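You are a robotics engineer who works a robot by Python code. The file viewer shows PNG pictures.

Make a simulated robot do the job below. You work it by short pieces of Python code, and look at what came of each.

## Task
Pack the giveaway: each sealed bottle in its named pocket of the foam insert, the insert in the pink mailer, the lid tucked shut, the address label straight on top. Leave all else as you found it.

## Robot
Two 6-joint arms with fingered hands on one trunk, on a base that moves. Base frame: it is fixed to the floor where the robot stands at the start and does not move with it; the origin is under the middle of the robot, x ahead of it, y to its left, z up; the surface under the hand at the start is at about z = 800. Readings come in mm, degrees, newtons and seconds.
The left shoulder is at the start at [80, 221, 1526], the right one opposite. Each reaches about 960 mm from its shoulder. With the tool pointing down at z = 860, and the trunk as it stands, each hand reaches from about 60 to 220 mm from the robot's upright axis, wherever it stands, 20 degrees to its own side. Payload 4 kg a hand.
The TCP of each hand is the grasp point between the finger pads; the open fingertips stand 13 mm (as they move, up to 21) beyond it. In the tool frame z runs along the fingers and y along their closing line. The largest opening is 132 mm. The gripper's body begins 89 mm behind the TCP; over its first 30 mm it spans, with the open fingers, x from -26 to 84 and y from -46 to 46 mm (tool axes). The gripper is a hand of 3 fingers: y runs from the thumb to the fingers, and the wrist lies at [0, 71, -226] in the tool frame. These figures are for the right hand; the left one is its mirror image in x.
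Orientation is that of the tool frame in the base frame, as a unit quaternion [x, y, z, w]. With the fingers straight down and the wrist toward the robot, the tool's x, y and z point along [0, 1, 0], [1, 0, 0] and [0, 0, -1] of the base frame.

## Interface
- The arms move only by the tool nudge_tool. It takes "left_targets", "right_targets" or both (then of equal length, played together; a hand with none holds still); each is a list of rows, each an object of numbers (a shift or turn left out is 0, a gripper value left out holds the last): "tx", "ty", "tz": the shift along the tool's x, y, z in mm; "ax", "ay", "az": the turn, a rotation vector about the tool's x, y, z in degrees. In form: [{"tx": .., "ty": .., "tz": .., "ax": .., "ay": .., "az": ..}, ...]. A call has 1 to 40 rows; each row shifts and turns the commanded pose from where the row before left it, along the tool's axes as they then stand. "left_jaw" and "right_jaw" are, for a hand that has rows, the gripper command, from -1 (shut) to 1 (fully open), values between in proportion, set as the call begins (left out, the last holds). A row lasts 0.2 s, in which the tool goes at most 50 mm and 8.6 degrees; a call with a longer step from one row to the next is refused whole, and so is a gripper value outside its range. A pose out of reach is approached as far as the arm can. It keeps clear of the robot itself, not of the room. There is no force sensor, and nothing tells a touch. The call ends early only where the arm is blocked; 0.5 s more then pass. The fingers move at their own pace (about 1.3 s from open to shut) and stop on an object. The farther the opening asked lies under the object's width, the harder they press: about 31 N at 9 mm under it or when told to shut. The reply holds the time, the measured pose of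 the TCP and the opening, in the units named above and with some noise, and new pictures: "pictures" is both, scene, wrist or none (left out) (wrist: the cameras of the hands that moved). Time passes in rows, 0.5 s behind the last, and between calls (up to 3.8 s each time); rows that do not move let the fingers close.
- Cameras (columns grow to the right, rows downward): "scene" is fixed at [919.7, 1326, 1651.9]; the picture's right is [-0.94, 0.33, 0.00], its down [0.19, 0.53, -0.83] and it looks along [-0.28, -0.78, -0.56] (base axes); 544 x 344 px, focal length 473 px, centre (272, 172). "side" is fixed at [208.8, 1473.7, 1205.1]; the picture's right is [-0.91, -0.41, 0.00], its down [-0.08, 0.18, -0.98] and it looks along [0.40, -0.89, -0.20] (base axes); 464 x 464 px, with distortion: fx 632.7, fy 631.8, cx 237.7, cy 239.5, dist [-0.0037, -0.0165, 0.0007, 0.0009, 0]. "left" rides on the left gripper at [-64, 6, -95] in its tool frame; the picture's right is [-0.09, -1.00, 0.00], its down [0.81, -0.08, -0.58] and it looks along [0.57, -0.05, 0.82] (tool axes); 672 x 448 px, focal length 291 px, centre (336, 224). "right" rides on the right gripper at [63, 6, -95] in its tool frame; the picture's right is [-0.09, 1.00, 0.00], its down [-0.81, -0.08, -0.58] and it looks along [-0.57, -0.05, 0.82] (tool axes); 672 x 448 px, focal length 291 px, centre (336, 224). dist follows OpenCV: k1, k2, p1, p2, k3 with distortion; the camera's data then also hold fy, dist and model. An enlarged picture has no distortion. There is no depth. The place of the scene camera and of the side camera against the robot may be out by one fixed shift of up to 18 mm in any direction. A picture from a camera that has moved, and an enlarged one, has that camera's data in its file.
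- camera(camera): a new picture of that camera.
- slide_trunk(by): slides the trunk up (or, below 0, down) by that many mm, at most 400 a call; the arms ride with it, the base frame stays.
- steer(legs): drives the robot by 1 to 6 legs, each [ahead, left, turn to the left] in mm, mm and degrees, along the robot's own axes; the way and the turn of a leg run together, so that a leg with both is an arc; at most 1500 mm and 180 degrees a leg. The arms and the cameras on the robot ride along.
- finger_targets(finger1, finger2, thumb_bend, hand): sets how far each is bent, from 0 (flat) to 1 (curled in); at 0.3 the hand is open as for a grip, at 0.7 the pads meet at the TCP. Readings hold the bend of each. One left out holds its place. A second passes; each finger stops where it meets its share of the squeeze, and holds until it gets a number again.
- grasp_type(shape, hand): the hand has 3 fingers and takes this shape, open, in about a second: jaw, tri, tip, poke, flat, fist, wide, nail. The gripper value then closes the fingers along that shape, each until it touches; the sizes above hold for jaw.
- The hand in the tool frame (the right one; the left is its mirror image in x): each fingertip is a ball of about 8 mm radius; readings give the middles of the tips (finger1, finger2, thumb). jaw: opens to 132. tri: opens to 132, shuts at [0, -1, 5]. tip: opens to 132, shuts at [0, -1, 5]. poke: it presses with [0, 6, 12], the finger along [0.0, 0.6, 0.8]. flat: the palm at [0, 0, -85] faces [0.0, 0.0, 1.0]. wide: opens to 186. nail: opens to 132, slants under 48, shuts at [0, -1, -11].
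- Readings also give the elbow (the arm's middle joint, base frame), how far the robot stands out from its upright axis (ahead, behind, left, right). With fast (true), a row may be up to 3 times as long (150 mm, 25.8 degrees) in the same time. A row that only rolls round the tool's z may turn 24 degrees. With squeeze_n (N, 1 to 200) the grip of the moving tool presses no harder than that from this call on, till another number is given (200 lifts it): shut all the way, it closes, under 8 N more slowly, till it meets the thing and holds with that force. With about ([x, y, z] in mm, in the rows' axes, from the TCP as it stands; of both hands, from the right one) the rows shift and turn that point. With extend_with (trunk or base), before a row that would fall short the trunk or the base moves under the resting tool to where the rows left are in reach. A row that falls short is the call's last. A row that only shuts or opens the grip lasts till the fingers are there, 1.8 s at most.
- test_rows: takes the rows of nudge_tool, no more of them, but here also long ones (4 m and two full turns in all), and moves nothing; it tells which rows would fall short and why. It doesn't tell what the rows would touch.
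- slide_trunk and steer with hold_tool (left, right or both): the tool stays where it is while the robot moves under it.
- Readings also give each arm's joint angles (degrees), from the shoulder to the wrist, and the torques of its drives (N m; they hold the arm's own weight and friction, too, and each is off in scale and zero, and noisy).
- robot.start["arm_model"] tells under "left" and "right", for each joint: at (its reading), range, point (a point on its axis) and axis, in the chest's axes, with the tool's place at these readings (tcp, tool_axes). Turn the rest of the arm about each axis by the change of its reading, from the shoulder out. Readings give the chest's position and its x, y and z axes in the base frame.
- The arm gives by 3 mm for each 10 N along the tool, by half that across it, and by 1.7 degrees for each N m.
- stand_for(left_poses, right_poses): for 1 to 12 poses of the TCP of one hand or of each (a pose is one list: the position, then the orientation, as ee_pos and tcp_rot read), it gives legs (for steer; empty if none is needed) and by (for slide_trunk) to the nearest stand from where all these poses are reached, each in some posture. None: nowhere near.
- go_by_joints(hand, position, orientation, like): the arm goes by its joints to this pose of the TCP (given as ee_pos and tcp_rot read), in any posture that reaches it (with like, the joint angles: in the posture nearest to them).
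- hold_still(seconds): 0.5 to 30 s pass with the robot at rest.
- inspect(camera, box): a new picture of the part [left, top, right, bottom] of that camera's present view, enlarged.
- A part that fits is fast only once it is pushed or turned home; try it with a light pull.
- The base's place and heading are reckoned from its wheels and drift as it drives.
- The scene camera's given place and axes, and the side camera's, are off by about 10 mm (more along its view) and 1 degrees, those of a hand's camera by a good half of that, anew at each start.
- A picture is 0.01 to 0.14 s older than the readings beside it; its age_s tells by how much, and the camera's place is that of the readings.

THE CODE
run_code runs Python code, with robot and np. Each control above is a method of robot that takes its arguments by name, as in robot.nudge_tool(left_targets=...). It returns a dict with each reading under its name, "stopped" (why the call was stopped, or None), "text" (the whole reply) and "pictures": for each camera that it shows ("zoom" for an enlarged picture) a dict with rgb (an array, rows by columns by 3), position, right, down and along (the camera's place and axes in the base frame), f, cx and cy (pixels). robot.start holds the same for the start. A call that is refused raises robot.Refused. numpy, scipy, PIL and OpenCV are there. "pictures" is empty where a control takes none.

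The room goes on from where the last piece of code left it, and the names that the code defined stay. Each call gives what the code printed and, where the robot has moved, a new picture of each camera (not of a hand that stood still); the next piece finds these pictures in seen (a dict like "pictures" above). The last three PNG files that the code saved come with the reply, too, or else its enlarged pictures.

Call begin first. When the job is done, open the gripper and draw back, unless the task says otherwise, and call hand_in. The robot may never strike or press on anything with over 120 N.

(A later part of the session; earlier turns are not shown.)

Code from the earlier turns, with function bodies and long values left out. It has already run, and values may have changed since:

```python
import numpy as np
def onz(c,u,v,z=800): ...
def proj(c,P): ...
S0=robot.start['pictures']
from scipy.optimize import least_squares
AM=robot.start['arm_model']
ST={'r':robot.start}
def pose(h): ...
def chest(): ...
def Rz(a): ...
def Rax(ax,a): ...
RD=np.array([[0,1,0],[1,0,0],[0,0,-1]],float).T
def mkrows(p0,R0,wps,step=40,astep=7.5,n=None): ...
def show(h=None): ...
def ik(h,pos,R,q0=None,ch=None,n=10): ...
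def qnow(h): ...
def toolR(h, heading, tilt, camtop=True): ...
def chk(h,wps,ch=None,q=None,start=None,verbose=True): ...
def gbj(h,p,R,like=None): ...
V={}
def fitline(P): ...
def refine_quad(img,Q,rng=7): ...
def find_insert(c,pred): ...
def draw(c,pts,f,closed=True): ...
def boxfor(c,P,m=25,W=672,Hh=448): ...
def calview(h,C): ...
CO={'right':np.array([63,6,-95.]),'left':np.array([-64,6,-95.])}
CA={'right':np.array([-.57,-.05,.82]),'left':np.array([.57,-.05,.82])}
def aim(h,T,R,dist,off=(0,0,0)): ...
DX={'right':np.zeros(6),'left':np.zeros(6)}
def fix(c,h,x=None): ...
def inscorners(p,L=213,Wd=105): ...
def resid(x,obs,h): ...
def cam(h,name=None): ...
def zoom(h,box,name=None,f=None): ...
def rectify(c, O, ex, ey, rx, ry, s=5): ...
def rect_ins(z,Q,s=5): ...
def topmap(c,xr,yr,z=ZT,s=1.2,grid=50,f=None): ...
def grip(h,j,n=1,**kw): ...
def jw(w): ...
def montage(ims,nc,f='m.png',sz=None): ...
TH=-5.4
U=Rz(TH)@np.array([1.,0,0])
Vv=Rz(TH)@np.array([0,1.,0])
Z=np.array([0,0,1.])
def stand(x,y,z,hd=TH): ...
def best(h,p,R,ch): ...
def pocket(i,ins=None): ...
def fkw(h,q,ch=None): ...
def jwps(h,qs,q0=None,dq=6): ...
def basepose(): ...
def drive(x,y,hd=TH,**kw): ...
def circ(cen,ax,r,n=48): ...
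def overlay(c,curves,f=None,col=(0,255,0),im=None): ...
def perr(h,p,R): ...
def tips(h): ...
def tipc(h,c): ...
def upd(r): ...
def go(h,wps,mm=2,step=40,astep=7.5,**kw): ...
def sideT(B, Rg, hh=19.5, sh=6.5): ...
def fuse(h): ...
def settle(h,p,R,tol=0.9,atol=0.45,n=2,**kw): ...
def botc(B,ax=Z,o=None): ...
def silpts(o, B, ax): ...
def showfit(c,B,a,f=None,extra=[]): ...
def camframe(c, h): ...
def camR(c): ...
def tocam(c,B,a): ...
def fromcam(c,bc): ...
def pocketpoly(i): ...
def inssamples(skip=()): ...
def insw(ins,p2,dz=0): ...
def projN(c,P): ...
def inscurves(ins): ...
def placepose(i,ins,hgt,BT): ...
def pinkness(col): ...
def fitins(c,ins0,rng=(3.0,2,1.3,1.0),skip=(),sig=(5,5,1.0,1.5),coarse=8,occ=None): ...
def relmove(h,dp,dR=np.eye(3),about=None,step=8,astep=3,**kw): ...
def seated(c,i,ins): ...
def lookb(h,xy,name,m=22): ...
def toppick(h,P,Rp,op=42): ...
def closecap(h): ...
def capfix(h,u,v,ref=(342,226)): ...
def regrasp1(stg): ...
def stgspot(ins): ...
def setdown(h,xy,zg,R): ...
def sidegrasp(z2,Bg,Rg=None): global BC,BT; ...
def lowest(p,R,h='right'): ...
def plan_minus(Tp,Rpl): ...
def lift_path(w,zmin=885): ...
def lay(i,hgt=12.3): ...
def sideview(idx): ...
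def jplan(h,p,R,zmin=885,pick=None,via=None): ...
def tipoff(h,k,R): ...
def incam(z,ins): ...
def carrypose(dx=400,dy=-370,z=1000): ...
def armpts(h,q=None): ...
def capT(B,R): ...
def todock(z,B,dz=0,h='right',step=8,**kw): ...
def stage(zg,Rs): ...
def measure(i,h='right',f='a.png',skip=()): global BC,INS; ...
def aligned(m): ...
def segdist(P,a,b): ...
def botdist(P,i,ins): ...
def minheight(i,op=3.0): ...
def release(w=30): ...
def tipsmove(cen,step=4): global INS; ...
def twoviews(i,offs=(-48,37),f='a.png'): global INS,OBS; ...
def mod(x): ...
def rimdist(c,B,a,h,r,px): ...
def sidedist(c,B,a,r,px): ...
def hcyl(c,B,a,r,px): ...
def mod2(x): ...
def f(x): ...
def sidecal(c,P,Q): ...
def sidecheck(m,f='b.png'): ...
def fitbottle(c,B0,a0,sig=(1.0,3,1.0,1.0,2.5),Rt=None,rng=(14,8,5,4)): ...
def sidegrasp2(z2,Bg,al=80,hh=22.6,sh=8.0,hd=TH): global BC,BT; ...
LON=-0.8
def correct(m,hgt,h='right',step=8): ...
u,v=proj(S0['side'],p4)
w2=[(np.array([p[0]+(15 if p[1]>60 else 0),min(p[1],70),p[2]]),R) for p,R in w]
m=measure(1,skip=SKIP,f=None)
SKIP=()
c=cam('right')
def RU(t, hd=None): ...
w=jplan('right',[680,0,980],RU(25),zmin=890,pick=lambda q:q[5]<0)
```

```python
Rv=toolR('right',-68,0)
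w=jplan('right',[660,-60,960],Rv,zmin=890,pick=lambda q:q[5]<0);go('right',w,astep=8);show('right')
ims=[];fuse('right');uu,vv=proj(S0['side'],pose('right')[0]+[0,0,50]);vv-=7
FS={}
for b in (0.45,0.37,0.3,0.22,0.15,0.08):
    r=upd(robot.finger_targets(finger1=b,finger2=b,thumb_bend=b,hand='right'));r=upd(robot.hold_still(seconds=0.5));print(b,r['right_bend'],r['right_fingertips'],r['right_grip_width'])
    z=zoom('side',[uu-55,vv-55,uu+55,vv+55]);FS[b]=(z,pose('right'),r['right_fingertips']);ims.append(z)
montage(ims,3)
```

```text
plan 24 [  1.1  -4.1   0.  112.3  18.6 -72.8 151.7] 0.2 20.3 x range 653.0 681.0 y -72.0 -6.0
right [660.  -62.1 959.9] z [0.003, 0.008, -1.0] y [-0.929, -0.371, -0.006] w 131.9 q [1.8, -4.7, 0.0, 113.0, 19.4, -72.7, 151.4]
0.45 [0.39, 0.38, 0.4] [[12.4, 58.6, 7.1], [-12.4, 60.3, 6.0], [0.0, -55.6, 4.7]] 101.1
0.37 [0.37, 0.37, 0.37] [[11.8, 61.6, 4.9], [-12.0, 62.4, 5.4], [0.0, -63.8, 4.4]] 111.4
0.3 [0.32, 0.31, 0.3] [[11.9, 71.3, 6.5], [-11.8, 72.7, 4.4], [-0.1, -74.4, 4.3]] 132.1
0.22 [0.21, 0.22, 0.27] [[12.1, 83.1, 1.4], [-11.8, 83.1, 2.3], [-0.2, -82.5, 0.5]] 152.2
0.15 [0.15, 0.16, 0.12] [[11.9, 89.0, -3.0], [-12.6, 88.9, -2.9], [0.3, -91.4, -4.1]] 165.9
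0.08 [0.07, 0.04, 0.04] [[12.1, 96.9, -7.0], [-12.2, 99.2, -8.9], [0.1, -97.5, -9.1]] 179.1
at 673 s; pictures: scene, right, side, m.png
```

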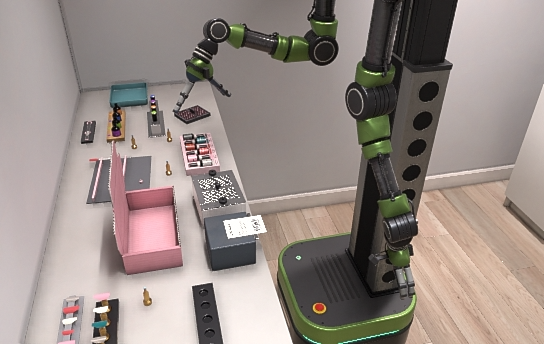

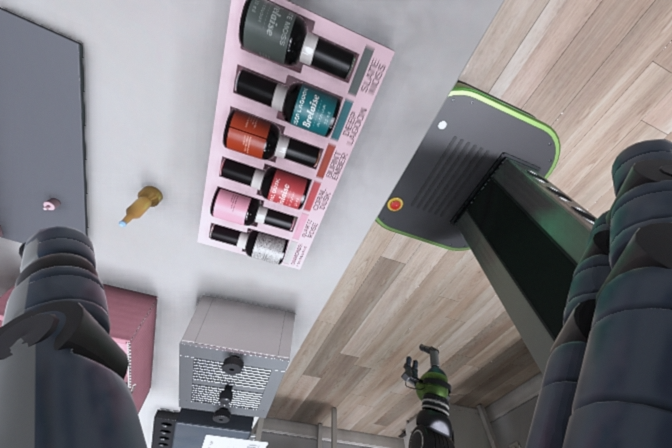

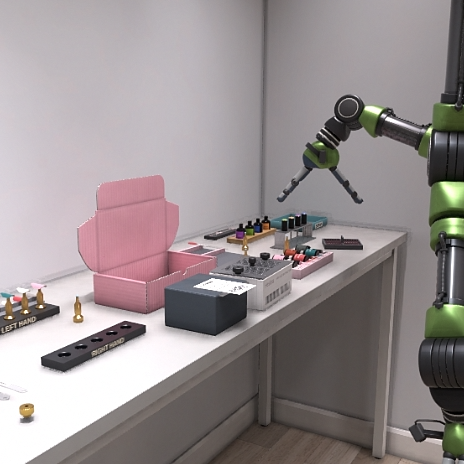

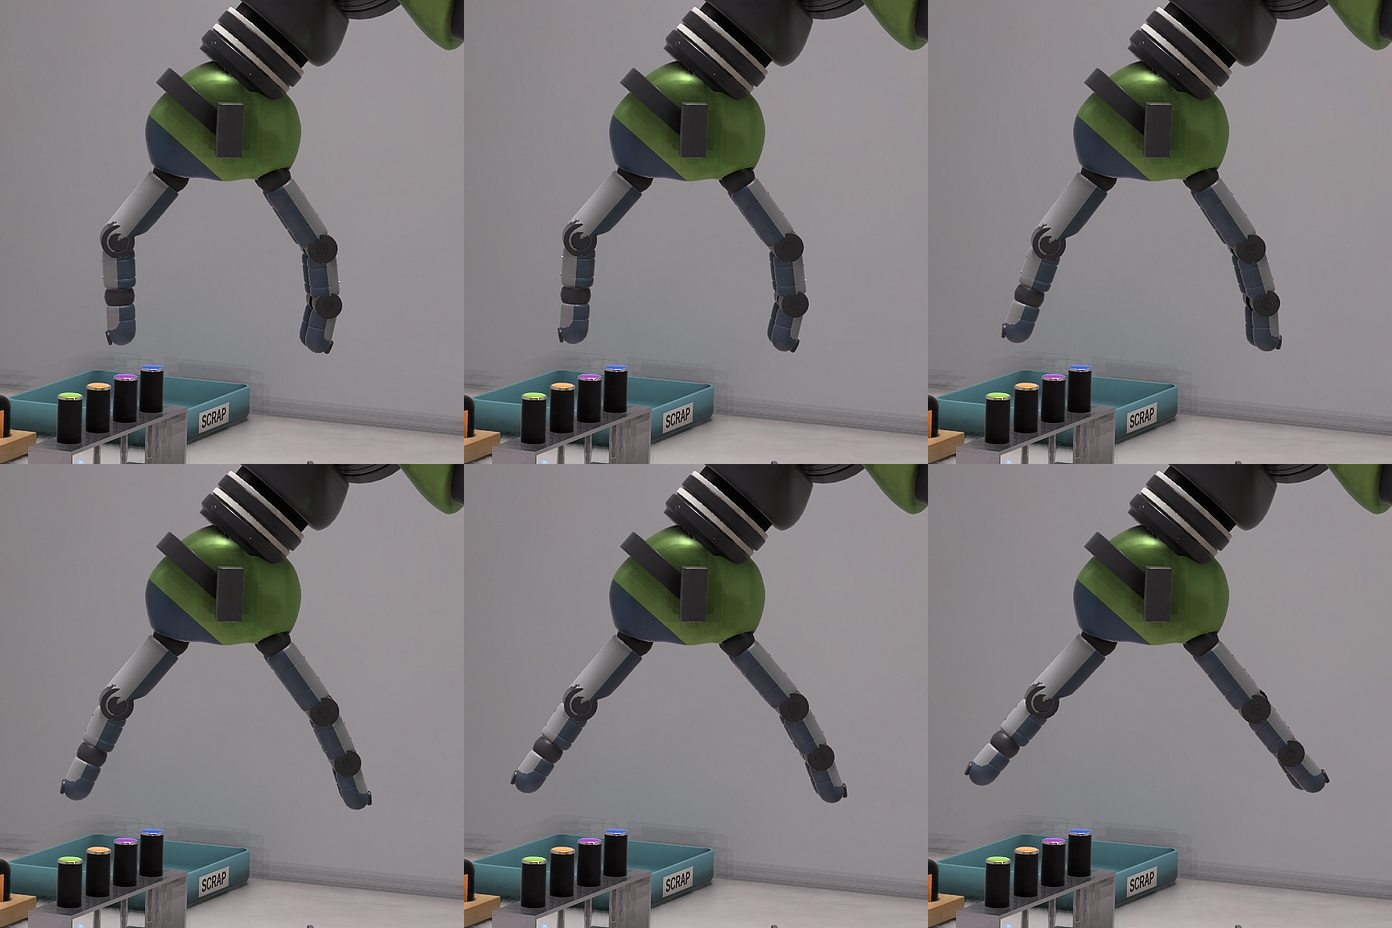

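```python
import inspect as _i
r=robot.hold_still(seconds=0.5); upd(r)
print(r['text'][:3000])
```

```text
time_s: 673.7
left_ee_pos: [236.4, 571.0, 596.0]
left_tcp_rot: [0.139, 0.969, 0.194, -0.069]
left_grip_width: 32.4
left_shape: jaw
left_bend: [0.6, 0.6, 0.61]
left_fingertips: [[-12.0, 24.0, 5.0], [11.8, 23.9, 5.2], [-0.2, -24.5, 3.5]]
left_joint angles: [102.7, -11.5, 0.0, 51.2, -20.0, -55.5, -6.0]
left_joint torques: [-0.18, 3.28, 0.62, 3.58, -0.25, -0.14, 0.0]
left_elbow: [299.2, 354.8, 1115.9]
right_ee_pos: [660.0, -62.1, 959.8]
right_tcp_rot: [0.829, -0.56, 0.0, -0.004]
right_grip_width: 179.1
right_shape: fingers
right_bend: [0.07, 0.02, 0.05]
right_fingertips: [[12.1, 96.9, -7.0], [-11.8, 100.4, -10.0], [0.1, -97.5, -9.1]]
right_joint angles: [1.8, -4.7, 0.0, 113.0, 19.4, -72.7, 151.3]
right_joint torques: [-1.54, 8.9, -0.58, 9.26, 0.3, 0.55, 0.28]
right_elbow: [259.0, -46.0, 1111.0]
trunk travel left (down, up): [-743.0, 97.0]
robot x, y, heading: [191.3, 179.8, -5.4]
stands out: [590.0, 290.0, 437.0, 295.0]
chest position: [194.7, 181.6, 1490.9]
chest axes: [[0.9956, -0.0937, -0.001], [0.0937, 0.9956, -0.0001], [0.001, 0.0, 1.0]]
at 674 s; pictures: scene, side
```

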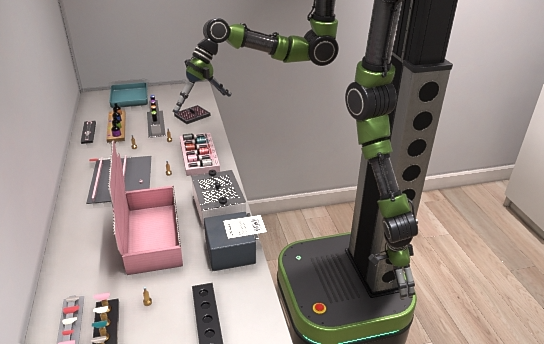

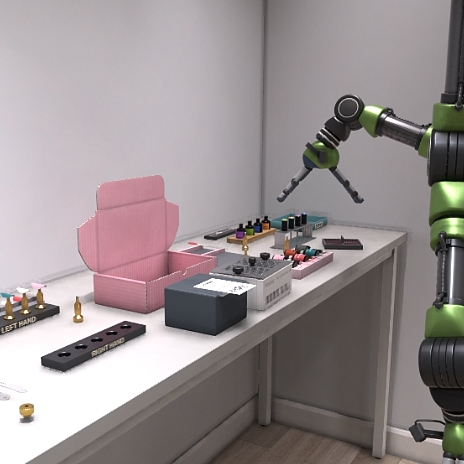

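```python
a=zoom('side',[60,160,260,340],'mside','m_side.png')
b=zoom('scene',[90,120,290,290],'mscene','m_scene.png')
c=zoom('scene',[165,120,245,185],'iscene','i_scene.png')
print(a['rgb'].shape,b['rgb'].shape)
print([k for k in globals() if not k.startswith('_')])
print(list(V.keys()))
```

```text
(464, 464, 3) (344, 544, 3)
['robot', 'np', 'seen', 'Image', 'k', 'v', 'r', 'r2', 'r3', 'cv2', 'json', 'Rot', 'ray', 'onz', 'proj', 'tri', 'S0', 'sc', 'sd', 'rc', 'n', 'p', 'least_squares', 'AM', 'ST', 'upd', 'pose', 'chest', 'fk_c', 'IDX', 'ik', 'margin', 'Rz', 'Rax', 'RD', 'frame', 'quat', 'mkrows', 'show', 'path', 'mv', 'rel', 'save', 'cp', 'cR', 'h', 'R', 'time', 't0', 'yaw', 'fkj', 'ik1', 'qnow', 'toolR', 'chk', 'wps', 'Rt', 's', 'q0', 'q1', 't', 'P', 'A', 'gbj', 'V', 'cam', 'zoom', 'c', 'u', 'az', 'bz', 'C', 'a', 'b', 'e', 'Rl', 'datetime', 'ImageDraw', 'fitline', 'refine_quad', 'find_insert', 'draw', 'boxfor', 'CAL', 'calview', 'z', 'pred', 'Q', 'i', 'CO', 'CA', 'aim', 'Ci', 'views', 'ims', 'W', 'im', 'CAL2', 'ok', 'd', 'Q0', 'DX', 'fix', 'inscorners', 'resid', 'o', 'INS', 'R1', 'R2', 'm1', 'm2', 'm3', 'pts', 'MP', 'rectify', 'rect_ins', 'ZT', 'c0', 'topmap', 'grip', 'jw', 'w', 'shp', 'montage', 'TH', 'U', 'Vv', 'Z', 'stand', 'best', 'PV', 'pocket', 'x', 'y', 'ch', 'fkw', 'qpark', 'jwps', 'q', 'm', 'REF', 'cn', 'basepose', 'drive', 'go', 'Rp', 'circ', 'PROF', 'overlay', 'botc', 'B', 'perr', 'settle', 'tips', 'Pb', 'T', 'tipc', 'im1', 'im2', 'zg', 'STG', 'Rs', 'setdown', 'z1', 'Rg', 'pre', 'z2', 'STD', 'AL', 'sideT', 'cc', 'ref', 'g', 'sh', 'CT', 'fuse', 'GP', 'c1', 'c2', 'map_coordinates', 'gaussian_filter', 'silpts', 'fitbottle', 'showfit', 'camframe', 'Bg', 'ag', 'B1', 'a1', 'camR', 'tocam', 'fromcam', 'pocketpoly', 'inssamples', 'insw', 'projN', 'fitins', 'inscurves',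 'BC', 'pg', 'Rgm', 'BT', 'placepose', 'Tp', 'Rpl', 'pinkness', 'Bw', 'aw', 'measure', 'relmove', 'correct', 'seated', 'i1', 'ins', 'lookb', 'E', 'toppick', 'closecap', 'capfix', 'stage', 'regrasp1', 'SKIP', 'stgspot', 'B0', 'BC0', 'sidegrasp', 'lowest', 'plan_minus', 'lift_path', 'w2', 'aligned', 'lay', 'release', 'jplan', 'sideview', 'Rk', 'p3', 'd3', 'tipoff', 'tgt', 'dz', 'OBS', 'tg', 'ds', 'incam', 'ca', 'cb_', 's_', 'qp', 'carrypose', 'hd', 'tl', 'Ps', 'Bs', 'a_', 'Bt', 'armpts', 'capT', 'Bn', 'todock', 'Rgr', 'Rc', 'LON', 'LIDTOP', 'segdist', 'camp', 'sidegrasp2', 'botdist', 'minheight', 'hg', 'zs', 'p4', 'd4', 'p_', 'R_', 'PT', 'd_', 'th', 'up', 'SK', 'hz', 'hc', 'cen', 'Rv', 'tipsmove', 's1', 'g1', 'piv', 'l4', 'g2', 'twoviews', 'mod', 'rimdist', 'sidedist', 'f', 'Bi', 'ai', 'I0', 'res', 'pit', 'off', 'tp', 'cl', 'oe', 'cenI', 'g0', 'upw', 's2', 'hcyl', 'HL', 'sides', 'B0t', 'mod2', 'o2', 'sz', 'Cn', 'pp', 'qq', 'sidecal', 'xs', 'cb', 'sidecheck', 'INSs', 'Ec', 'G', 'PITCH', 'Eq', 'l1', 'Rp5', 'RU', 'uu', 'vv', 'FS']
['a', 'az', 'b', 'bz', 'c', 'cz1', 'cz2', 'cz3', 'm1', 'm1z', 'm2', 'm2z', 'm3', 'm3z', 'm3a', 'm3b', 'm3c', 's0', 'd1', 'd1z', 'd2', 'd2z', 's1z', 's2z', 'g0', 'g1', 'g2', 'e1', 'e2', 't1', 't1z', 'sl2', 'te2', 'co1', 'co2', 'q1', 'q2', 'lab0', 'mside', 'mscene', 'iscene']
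at 674 s; pictures: m_side.png, m_scene.png, i_scene.png
```

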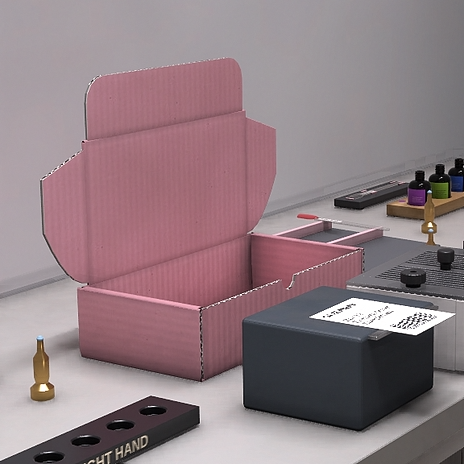

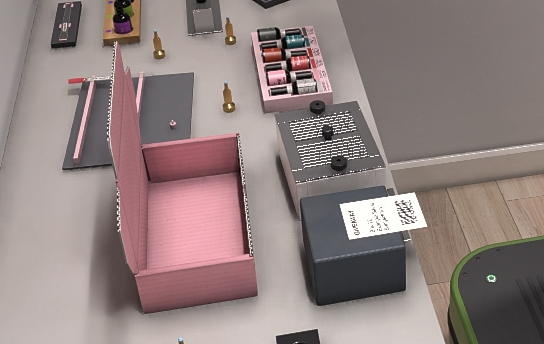

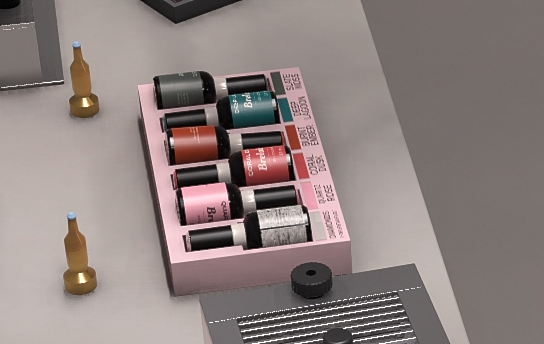

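```python
print(U,Vv,Z)
MC=np.array([903.3,350.7,803.])
for h in ('left','right'):
    print(h,[ (j['range']) for j in AM[h]['joints']] if 'joints' in AM[h] else AM[h].keys() if isinstance(AM[h],dict) else type(AM[h]))
for bx,by in [(400,400),(440,395),(340,400),(400,480),(400,320),(400,560)]:
  for cz in (1570,1480):
    ch=stand(bx,by,cz)
    print('stand',bx,by,cz)
    print('  R2 pick',best('right',[695,-7,818],toolR('right',TH-90,0),ch)[:2])
    print('  R2 hand',best('right',MC+Vv*10+Z*68,toolR('right',TH-90,-20),ch)[:2])
    print('  R1 pick',best('right',[695,-7,818],toolR('right',TH+90,0),ch)[:2])
    print('  R1 hand',best('right',MC+Vv*10+Z*68,toolR('right',TH+90,20),ch)[:2])
```

```text
[ 1.  -0.1  0. ] [0.1 1.  0. ] [0. 0. 1.]
left dict_keys(['at', 'range', 'point', 'axis', 'slides', 'tcp', 'tool_axes'])
right dict_keys(['at', 'range', 'point', 'axis', 'slides', 'tcp', 'tool_axes'])
stand 400 400 1570
  R2 pick [(50, [41, -16, 0, 85, 37, -44, 117]), (21, [41, -16, 0, 85, -143, 44, -63])]
  R2 hand [(23, [-23, 4, 0, 73, -1, -33, -149])]
  R1 pick [(9, [26, 2, 0, 68, -17, -106, -25]), (1, [26, 2, 0, 68, 163, 106, 155])]
  R1 hand [(17, [-17, 32, 0, 30, 26, -98, 5])]
stand 400 400 1480
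  R2 pick [(42, [41, -21, 0, 105, 30, -56, 128]), (14, [41, -21, 0, 105, -150, 56, -52])]
  R2 hand [(23, [-23, 1, 0, 92, -1, -49, -149])]
  R1 pick []
  R1 hand []
stand 440 395 1570
  R2 pick [(46, [48, -20, 0, 89, 41, -47, 109]), (25, [48, -20, 0, 89, -139, 47, -71])]
  R2 hand [(28, [-26, -2, 0, 80, -5, -34, -144])]
  R1 pick [(9, [29, -4, 0, 74, -19, -106, -28]), (3, [29, -4, 0, 74, 161, 106, 152])]
  R1 hand [(10, [-18, 21, 0, 49, 28, -105, 10]), (2, [-18, 21, 0, 49, -152, 104, -170])]
stand 440 395 1480
  R2 pick [(39, [48, -25, 0, 108, 34, -59, 120]), (18, [48, -25, 0, 108, -146, 59, -60])]
  R2 hand [(26, [-26, -5, 0, 98, -3, -49, -146])]
  R1 pick []
  R1 hand []
stand 340 400 1570
  R2 pick [(44, [32, -10, 0, 80, 32, -40, 128]), (16, [32, -10, 0, 80, -148, 40, -52])]
  R2 hand [(19, [-21, 14, 0, 60, 2, -30, -153])]
  R1 pick [(10, [22, 11, 0, 56, -14, -105, -21])]
  R1 hand []
stand 340 400 1480
  R2 pick [(34, [32, -14, 0, 100, 25, -53, 138]), (9, [32, -14, 0, 100, -155, 53, -42])]
  R2 hand [(19, [-21, 10, 0, 81, 1, -47, -153])]
  R1 pick []
  R1 hand [(4, [-16, 37, 0, 39, 27, -111, 10]), (2, [-16, 37, 0, 39, -153, 111, -170])]
stand 400 480 1570
  R2 pick [(55, [52, -7, 0, 77, 40, -51, 108]), (24, [52, -7, 0, 77, -140, 51, -72])]
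  R2 hand [(2, [-11, 1, 0, 76, 14, -35, -170])]
  R1 pick [(14, [36, 10, 0, 58, -23, -101, -33]), (7, [36, 10, 0, 58, 157, 101, 147])]
  R1 hand [(11, [-8, 29, 0, 36, 21, -104, -1])]
stand 400 480 1480
  R2 pick [(50, [52, -11, 0, 97, 34, -63, 119]), (18, [52, -11, 0, 97, -146, 63, -61])]
  R2 hand [(7, [-11, -2, 0, 95, 10, -50, -165])]
  R1 pick []
  R1 hand []
stand 400 320 1570
  R2 pick [(36, [24, -23, 0, 90, 29, -33, 136]), (12, [24, -23, 0, 90, -152, 33, -44])]
  R2 hand [(42, [-34, 9, 0, 66, -15, -33, -130])]
  R1 pick [(6, [14, -4, 0, 74, -10, -109, -14])]
  R1 hand []
stand 400 320 1480
  R2 pick [(26, [24, -28, 0, 110, 21, -46, 146]), (5, [24, -28, 0, 110, -159, 46, -34])]
  R2 hand [(37, [-34, 6, 0, 86, -10, -49, -135])]
  R1 pick []
  R1 hand [(3, [-25, 27, 0, 55, 33, -112, 22]), (3, [-25, 27, 0, 55, -147, 112, -158])]
stand 400 560 1570
  R2 pick [(49, [58, 4, 0, 65, 42, -54, 101]), (26, [58, 4, 0, 65, -138, 54, -79])]
  R2 hand [(10, [1, 1, 0, 76, -154, 39, -9]), (1, [1, 1, 0, 76, 26, -39, 171])]
  R1 pick [(22, [43, 23, 0, 39, -26, -93, -37]), (10, [43, 23, 0, 39, 154, 93, 143])]
  R1 hand [(9, [1, 30, 0, 35, 15, -106, -10])]
stand 400 560 1480
  R2 pick [(48, [58, -1, 0, 87, 36, -67, 113]), (20, [58, -1, 0, 87, -144, 67, -67])]
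  R2 hand [(4, [1, -2, 0, 94, -160, 53, 0])]
  R1 pick [(4, [43, 14, 0, 68, 152, 111, 133]), (4, [43, 14, 0, 68, -28, -111, -47])]
  R1 hand []
at 674 s; pictures: none, as the robot has not moved
```

```python
pL=carrypose(330,230,1000);RL=toolR('left',TH,10)
print(pL,best('left',pL,RL,chest()))
q0=qnow('left')
s=[q for q in ik('left',pL,RL) if q[5]<0];qe=min(s,key=lambda q:np.abs(q-q0).sum())
via=[[95,-10,0,110,-10,-55,(q0[6]+qe[6])/2]]
w=jwps('left',via+[qe],q0)
for a,b in w[::2]:print(a.round(),lowest(a,b,'left').round())
print(chk('left',w,verbose=False))
t=robot.test_rows(left_targets=mkrows(*pose('left'),w,500,60)[:40]);print(len(w),t['text'])
```

```text
[ 541.5  377.7 1000. ] [(3, [21, -22, 0, 134, 44, -112, 83]), (3, [21, -22, 0, 134, -136, 112, -97])]
[226. 626. 625.] [243. 598. 591.]
[214. 726. 696.] [234. 710. 656.]
[208. 807. 784.] [248. 736. 741.]
[208. 866. 885.] [259. 813. 830.]
[212. 902. 992.] [225. 843. 922.]
[ 269.  901. 1032.] [295. 845. 964.]
[ 375.  859. 1008.] [404. 790. 954.]
[469. 787. 989.] [468. 771. 945.]
[540. 692. 979.] [538. 667. 939.]
[577. 582. 977.] [569. 550. 944.]
[577. 473. 985.] [559. 438. 959.]
[ 541.  378. 1000.] [520. 415. 982.]
(array([  20.6,  -21.9,    0. ,  133.8,   44.5, -112.2,   83.2]), np.float64(0.002803712790242912), np.float64(2.829236778523736))
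23 every row is in reach
left fingertips at the last pose, as now bent (base frame): [[556.0, 402.0, 997.0], [533.0, 404.0, 992.0], [540.0, 355.0, 995.0]]
at 674 s; pictures: scene, side
```

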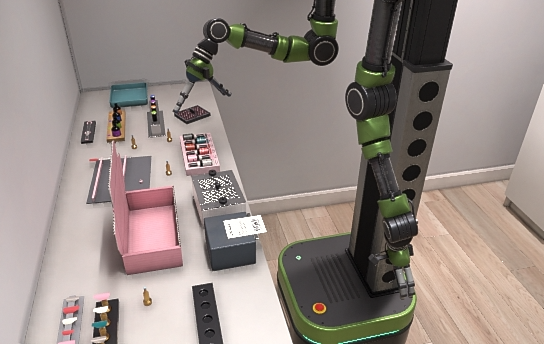

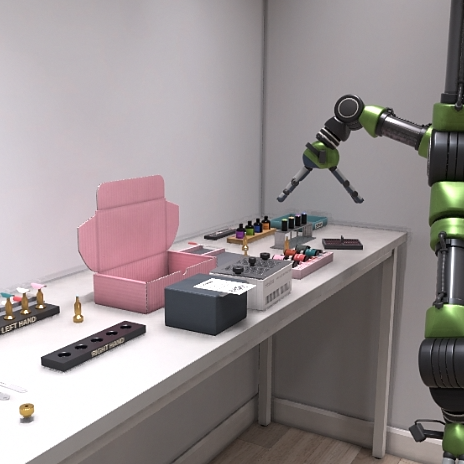

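```python
r=upd(robot.grasp_type(shape='jaw',hand='right'))
r=upd(robot.slide_trunk(by=70));print(r['chest position'])
pL=carrypose(400,260,1020);RL=toolR('left',TH,25)
print(pL,best('left',pL,RL,chest()))
q0=qnow('left')
s=[q for q in ik('left',pL,RL) if q[5]<0];qe=min(s,key=lambda q:np.abs(q-q0).sum())
via=[[90,-10,0,105,-10,-55,(q0[6]+qe[6])/2]]
w=jwps('left',via+[qe],q0)
for a,b in w[::2]:print(a.round(),lowest(a,b,'left').round())
print(chk('left',w,verbose=False))
if all(lowest(a,b,'left')[2]>930 or a[0]<450 for a,b in w):
    go('left',w,step=48,astep=8.4);show('left')
```

```text
[194.9, 182.7, 1560.0]
[ 614.  401. 1020.] [(18, [26, -20, 0, 121, 47, -97, 63]), (18, [26, -20, 0, 121, -134, 97, -117])]
[230. 623. 690.] [247. 594. 657.]
[228. 718. 753.] [247. 699. 715.]
[235. 798. 832.] [256. 790. 791.]
[248. 859. 922.] [286. 794. 870.]
[ 265.  901. 1020.] [259. 835. 957.]
[ 330.  898. 1057.] [335. 834. 992.]
[ 438.  842. 1032.] [445. 767. 981.]
[ 531.  757. 1014.] [525. 741. 971.]
[ 597.  647. 1005.] [589. 622. 967.]
[ 626.  523. 1007.] [612. 492. 975.]
[ 614.  401. 1020.] [591. 368. 996.]
(array([ 25.7, -20. ,   0. , 121.1,  46.5, -97.1,  62.9]), np.float64(0.005042363152529837), np.float64(5.421755452136495))
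left [ 617.3  401.8 1019.9] z [0.424, -0.04, -0.905] y [0.089, 0.996, -0.003] w 32.3 q [25.8, -20.3, 0.0, 121.5, 46.6, -96.8, 62.9]
at 687 s; pictures: scene, right, left, side
```

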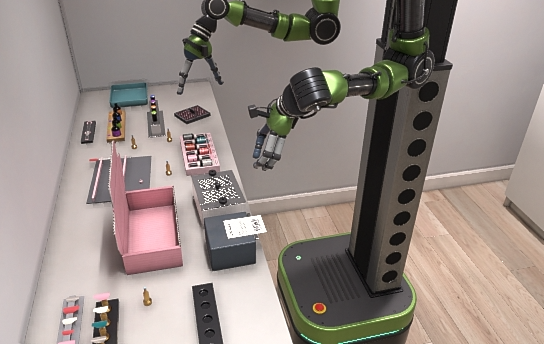

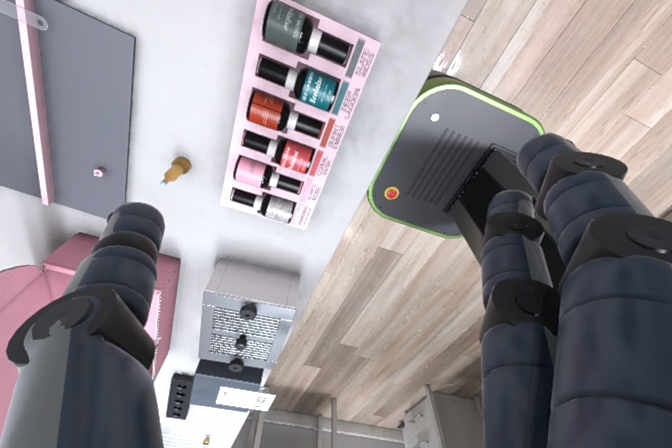

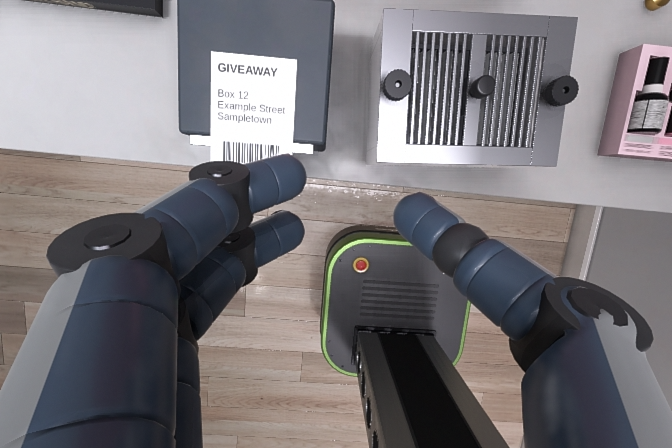

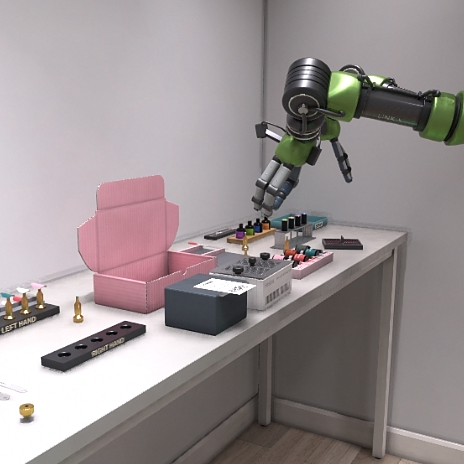

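```python
grip('left',1.0)
c=cam('left','L0')
for uv in [(212,51),(297,59),(294,150),(211,146)]: print(onz(c,*uv,866).round(1))
LB=np.array([690,478,866.])
print(CA,CO)
cand=[(TH,25,230),(TH,5,200),(TH-35,20,190),(TH+35,25,210),(TH+70,20,200),(TH-70,15,220),(TH,45,260),(TH+100,20,200)]
for hd,tl,d in cand:
    R=toolR('left',hd,tl);p=aim('left',LB+R[:,0]*25,R,d)
    print(hd,tl,p.round(),lowest(p,R,'left').round(),best('left',p,R,chest())[:2])
```

```text
[734.2 496.4 866. ]
[728.8 425.9 866. ]
[653.7 430.6 866. ]
[657.2 503.2 866. ]
{'right': array([-0.6, -0.1,  0.8]), 'left': array([ 0.6, -0.1,  0.8])} {'right': array([ 63.,   6., -95.]), 'left': array([-64.,   6., -95.])}
-5.4 25 [689. 484. 969.] [666. 451. 945.] [(17, [34, -4, 0, 99, 46, -98, 52]), (17, [34, -4, 0, 99, -134, 98, -128])]
-5.4 5 [709. 480. 937.] [679. 448. 922.] [(11, [27, 8, 0, 82, 38, -104, 66]), (11, [27, 8, 0, 82, -142, 104, -114])]
-40.4 20 [690. 482. 930.] [651. 470. 908.] []
29.6 25 [684. 480. 949.] [684. 439. 925.] [(43, [26, -13, 0, 104, 40, -65, 81]), (24, [26, -13, 0, 104, -140, 65, -99])]
64.6 20 [686. 480. 939.] [709. 445. 918.] [(38, [14, -12, 0, 102, 11, -48, 134])]
-75.4 15 [698. 467. 958.] [658. 481. 938.] []
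-5.4 45 [649. 489. 991.] [635. 455. 962.] [(19, [47, -16, 0, 106, 57, -96, 29]), (19, [47, -16, 0, 106, -123, 96, -151])]
94.6 20 [686. 478. 939.] [723. 459. 918.] [(7, [6, -8, 0, 98, 157, 52, 5])]
at 688 s; pictures: scene, left, side
```

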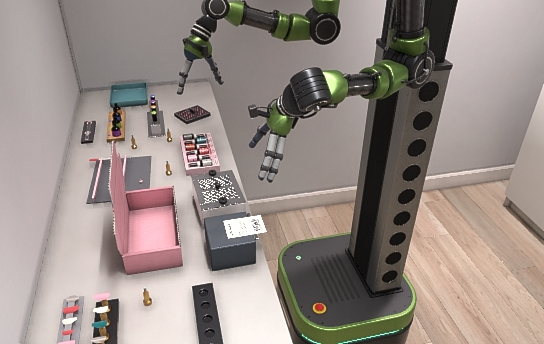

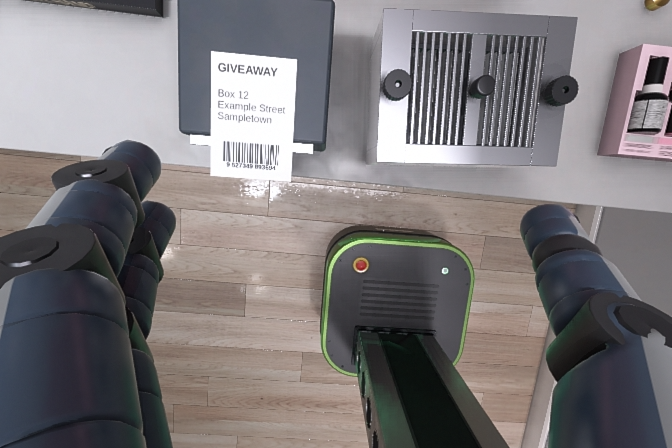

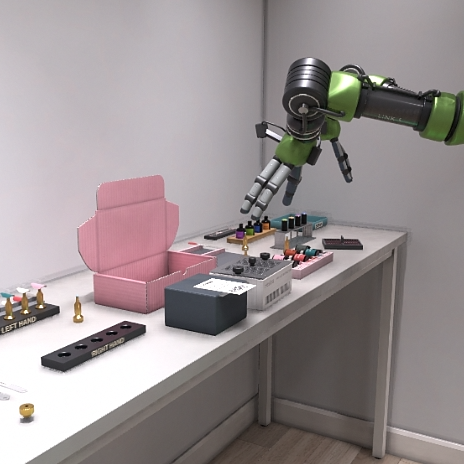

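```python
LC=np.array([onz(c,*uv,866) for uv in [(212,51),(297,59),(291,181),(210,176)]]);print(LC.round(1))
LB=LC.mean(0)
LV=[]
def labview(h):
    c=cam(h);z=zoom(h,boxfor(c,LC,m=25));LV.append((h,z['raw'],pose(h)));return z
labview('left')
for hd,tl,d,of in [(TH,25,215,15),(TH,45,260,25),(TH,8,205,-20),(TH+35,25,200,10),(TH+70,20,200,10),(TH+70,0,260,-20),(TH+35,40,290,0)]:
    R=toolR('left',hd,tl);p=aim('left',LB+R[:,0]*of,R,d)
    p[2]+=max(0,915-lowest(p,R,'left')[2])
    if p[0]>740: print('skip',p);continue
    try: go('left',[(p,R)])
    except RuntimeError as e: print(e);continue
    robot.hold_still(seconds=0.5);labview('left');show('left')
montage([overlay(z,[list(LC)+[LC[0]]]) for h,z,_ in LV],3,'m.png',sz=(448,299))
```

```text
[[734.2 496.4 866. ]
 [728.8 425.9 866. ]
 [626.4 434.1 866. ]
 [631.2 506.1 866. ]]
left [683.4 471.6 955.6] z [0.415, -0.038, -0.909] y [0.099, 0.995, 0.003] w 131.4 q [32.6, -6.3, 0.0, 99.1, 45.8, -96.5, 51.8]
left [641.3 473.7 994.3] z [0.706, -0.071, -0.704] y [0.098, 0.995, -0.002] w 131.4 q [46.1, -19.1, 0.0, 108.7, 57.3, -94.7, 28.9]
skip [742.2 464.  948.5]
left [682.6 474.  944.8] z [0.368, 0.211, -0.906] y [-0.499, 0.867, -0.0] w 131.4 q [24.5, -14.4, 0.0, 104.4, 39.3, -63.9, 82.1]
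left [681.6 480.8 945. ] z [0.144, 0.307, -0.941] y [-0.903, 0.429, 0.002] w 131.4 q [14.6, -13.1, 0.0, 104.5, 11.7, -48.9, 133.7]
left [719.  561.3 983.9] z [0.002, 0.001, -1.0] y [-0.904, 0.428, -0.001] w 131.4 q [34.1, 4.3, 0.0, 95.3, 32.5, -75.8, 124.6]
left [ 663.   470.9 1039.2] z [0.544, 0.313, -0.778] y [-0.507, 0.862, -0.008] w 131.4 q [22.8, -24.8, 0.0, 122.8, 37.9, -58.1, 79.8]
at 701 s; pictures: scene, left, side, m.png
```

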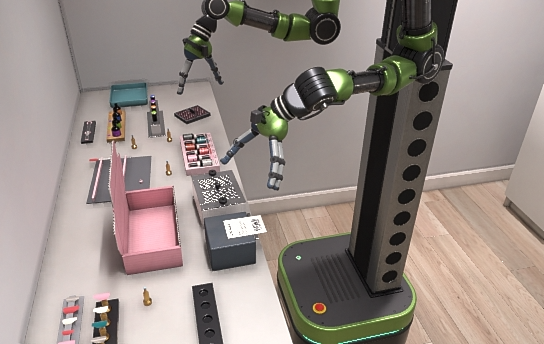

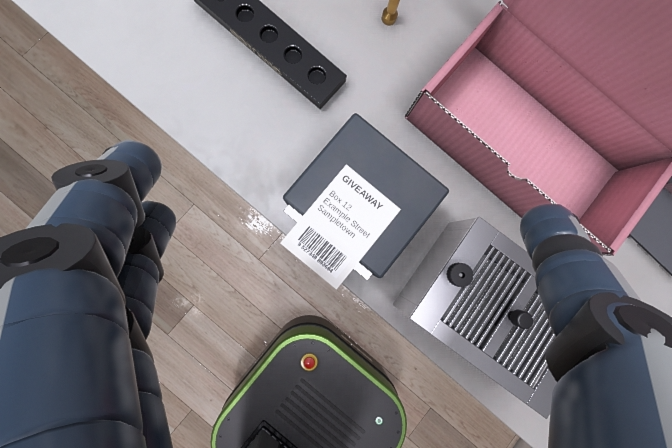

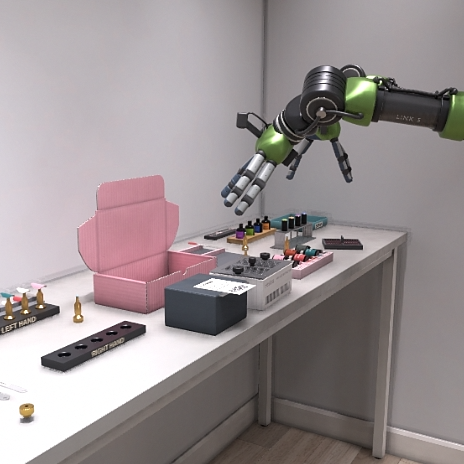

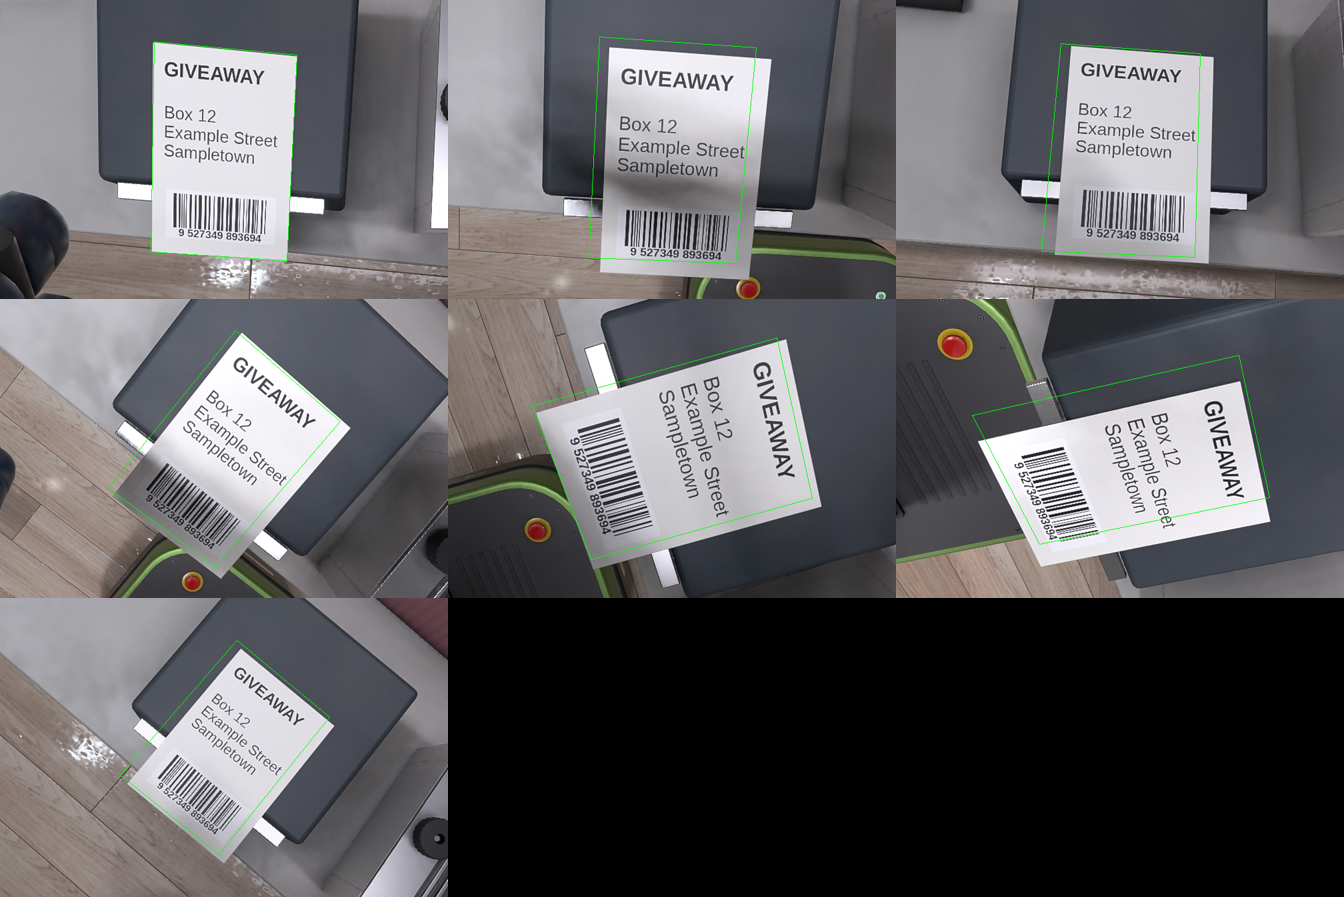

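```python
man=[[(154,42),(297,56),(287,261),(152,252)],[(610,47),(771,59),(751,278),(601,272)],[(1071,46),(1213,57),(1208,263),(1055,255)],
[(242,333),(350,428),(222,577),(110,488)],[(787,339),(821,506),(595,569),(536,413)],[(1241,381),(1270,521),(1041,566),(978,441)],[(241,649),(334,726),(224,863),(128,783)]]
LQ=[]
for i,(m,(h,z,_)) in enumerate(zip(man,LV)):
    Q=(np.array(m,float)-[448*(i%3),299*(i//3)]+.5)*1.5-.5
    Q2=refine_quad(z['rgb'],Q,rng=4);print(np.abs(Q2-Q).max(1).round(1))
    Q2=np.where(np.linalg.norm(Q2-Q,axis=1)[:,None]<2.5,Q2,Q);LQ.append(Q2)
def labcorners(x):
    R=Rz(x[3])@Rax([0,1,0],x[6])@Rax([1,0,0],x[7])
    return np.array([x[:3]+R@np.array([a*x[4]/2,b*x[5]/2,0]) for a,b in ((1,1),(1,-1),(-1,-1),(-1,1))])
def f(x):
    C=labcorners(x[6:14]);out=[]
    for i,((h,z,_),Q) in enumerate(zip(LV,LQ)):
        c=fix(fix(z,h,x[:6]),h,x[14+6*i:20+6*i]);out+=list((projN(c,C)-Q).ravel()/0.5)
    e=x[14:].reshape(-1,6)
    return np.r_[out,x[:3]/6,x[3:6]/.7,(e[:,:3]/.7).ravel(),(e[:,3:]/.2).ravel(),x[12:14]/1.0]
x0=np.r_[np.zeros(6),LB,-5.4,104,71,0,0,np.zeros(6*len(LV))]
o=least_squares(f,x0,loss='soft_l1');cov=np.linalg.inv(o.jac.T@o.jac)
print(o.x[:14].round(2).tolist());print(np.sqrt(np.diag(cov))[:14].round(2).tolist());print(o.x[14:].reshape(-1,6).round(2));print(np.abs(o.fun[:56]).mean()*.5)
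```

```text
[2.3 0.4 0.8 1.9]
[1.8 0.5 4.1 2.1]
[0.9 0.6 0.4 1.3]
[1.2 0.9 2.7 4.6]
[2.  0.2 3.3 1.2]
[1.9 0.1 0.7 1.1]
[1.5 1.1 0.8 1.9]
[-5.83, 1.01, 9.65, 0.52, 0.1, -0.09, 676.15, 466.48, 876.35, -4.52, 95.45, 66.5, -0.08, 0.09]
[1.27, 1.28, 2.81, 0.26, 0.24, 0.41, 0.89, 1.04, 2.33, 0.4, 0.68, 0.47, 0.28, 0.25]
[[ 0.1  0.  -0.  -0.  -0.1  0.1]
 [-0.1 -0.   0.3  0.1  0.   0.1]
 [-0.  -0.2  0.3 -0.  -0.  -0.1]
 [-0.2  1.  -0.1 -0.   0.  -0.1]
 [-0.2  0.2 -0.3 -0.1 -0.1  0.1]
 [ 0.2 -0.2  0.   0.   0.1 -0.1]
 [ 0.3 -0.4 -0.2  0.1  0.1  0.1]]
0.5462666452176946
at 701 s; pictures: none, as the robot has not moved
```

```python
DX['left']=o.x[:6].copy();LABX=o.x[6:14].copy()
ims=[];TZ=[]
for h in ('left','right'):
    r=upd(robot.hold_still(seconds=0.5));c=cam(h)
    p,R=camframe(c,h)
    for t in r[h+'_fingertips']:
        P=p+R@np.array(t);uv=proj(c,P);z=zoom(h,[uv[0]-60,uv[1]-40,uv[0]+60,uv[1]+40])
        p2,R2_=camframe(z,h);P=p2+R2_@np.array(t);TZ.append((h,z,np.array(t),p2,R2_))
        ims.append(overlay(z,[circ(P,P-z['position'],8)]))
montage(ims,3,'m.png',sz=(448,299))
```

```text
at 702 s; pictures: scene, side, m.png
```

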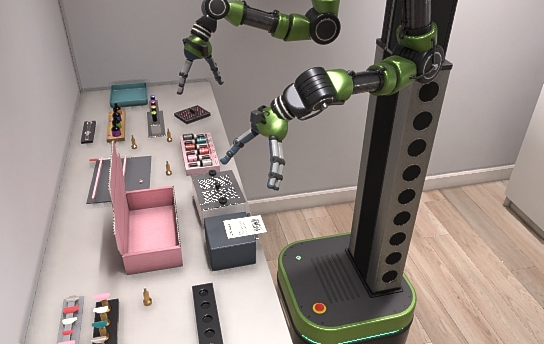

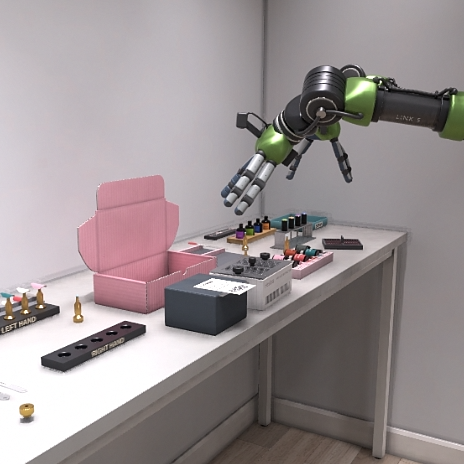

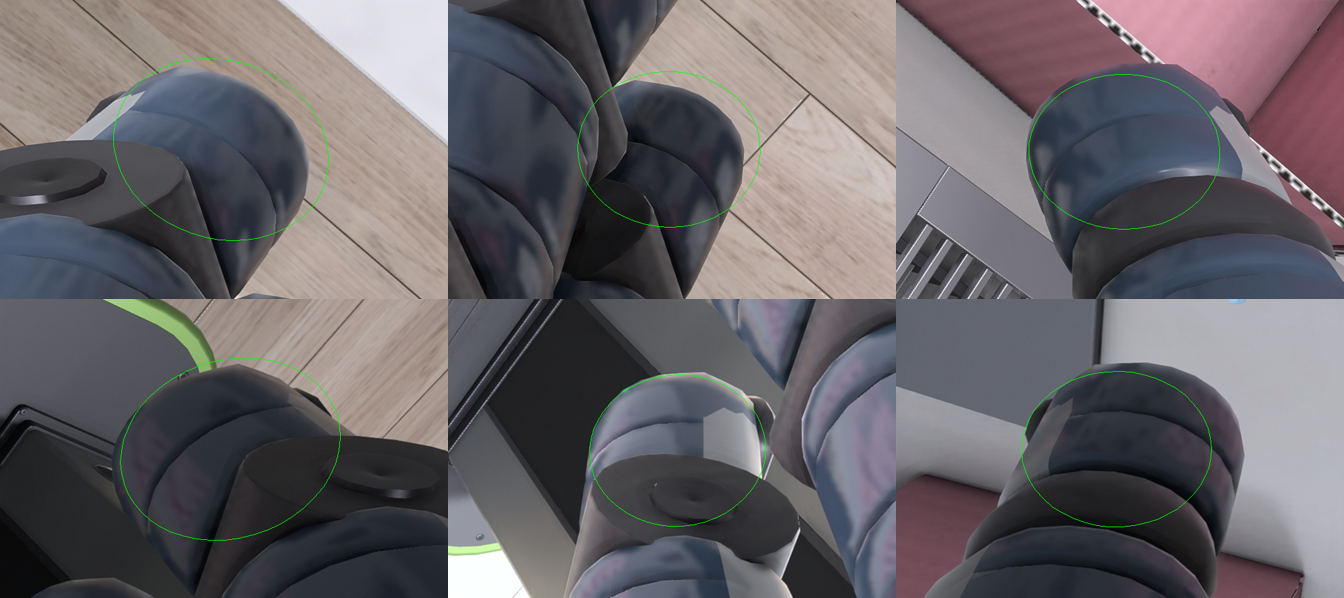

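```python
sh_=[(-21,6),(-17,8),(8,-2)]
TO=[]
for (h,z,t,p2,R2_),s_ in zip(TZ[:3],sh_):
    P=p2+R2_@t;TO.append((z['raw'],P,proj(z,P)+np.array(s_)*1.5,z['f']/((P-z['position'])@z['along'])))
def f2(x):
    return np.r_[f(x),np.concatenate([(proj(fix(z,'left',x[:6]),P)-q)/s/0.5 for z,P,q,s in TO])]
o=least_squares(f2,o.x,loss='soft_l1');cov=np.linalg.inv(o.jac.T@o.jac)
print(o.x[:14].round(2).tolist());print(np.sqrt(np.diag(cov))[:14].round(2).tolist());print(o.fun[-6:].round(1))
DX['left']=o.x[:6].copy();LABX=o.x[6:14].copy();LC=labcorners(LABX);print(LC.round(1))
# left hand side-on to the side camera
R=toolR('left',TH+100,20);p=np.array([640,560,1010.])
R=toolR('left',TH+75,10)
go('left',[(p,R)]);show('left')
ims=[]
def handview():
    c=robot.camera(camera='side')['pictures']['side'];p,R=pose('left');uv=proj(c,p-R[:,2]*55)
    return zoom('side',[uv[0]-90,uv[1]-90,uv[0]+90,uv[1]+90])
ims.append(handview());print(ST['r']['left_fingertips'],ST['r']['left_bend'])
for a in [(0.3,0.3,1.0),(0.5,0.5,1.0),(0.7,0.7,1.0),(0.0,0.0,0.3),(1.0,1.0,0.3)]:
    for k in range(2): r=upd(robot.finger_targets(finger1=a[0],finger2=a[1],thumb_bend=a[2],hand='left'))
    print(a,r['left_fingertips'],r['left_bend']);ims.append(handview())
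montage(ims,3,'m.png')
```

```text
[-5.11, 0.62, 11.43, 0.51, 0.04, 0.23, 676.47, 465.91, 874.76, -4.83, 95.35, 66.45, -0.13, 0.11]
[0.7, 0.57, 0.43, 0.24, 0.23, 0.21, 0.58, 0.53, 1.1, 0.22, 0.46, 0.33, 0.26, 0.25]
[-0.  -0.3  0.2 -0.2 -0.1  0.3]
[[726.8 495.  874.9]
 [721.2 428.8 874.8]
 [626.2 436.8 874.6]
 [631.8 503.  874.7]]
left [ 639.5  559.2 1010.2] z [0.064, 0.163, -0.985] y [-0.936, 0.352, -0.003] w 131.4 q [35.5, -11.2, 0.0, 115.5, 25.8, -71.8, 124.7]
[[-12.0, 73.4, 4.7], [11.6, 73.9, 5.6], [0.2, -75.1, 4.1]] [0.3, 0.3, 0.3]
(0.3, 0.3, 1.0) [[-12.0, 73.4, 4.7], [11.6, 73.9, 5.6], [0.5, 26.8, -24.9]] [0.3, 0.3, 1.0]
(0.5, 0.5, 1.0) [[-11.1, 40.6, 5.0], [12.6, 40.8, 4.9], [0.5, 26.8, -24.9]] [0.5, 0.5, 1.0]
(0.7, 0.7, 1.0) [[-11.8, 14.7, 7.0], [12.7, 15.6, 7.0], [-0.1, 24.0, -23.5]] [0.65, 0.65, 1.0]
(0.0, 0.0, 0.3) [[-12.6, 102.7, -10.6], [12.0, 102.4, -11.4], [-0.5, -74.9, 3.4]] [0.01, 0.01, 0.26]
(1.0, 1.0, 0.3) [[-12.5, -15.0, -7.1], [12.0, -15.3, -6.5], [-0.5, -74.9, 3.4]] [0.82, 0.82, 0.3]
at 719 s; pictures: scene, left, side, m.png
```

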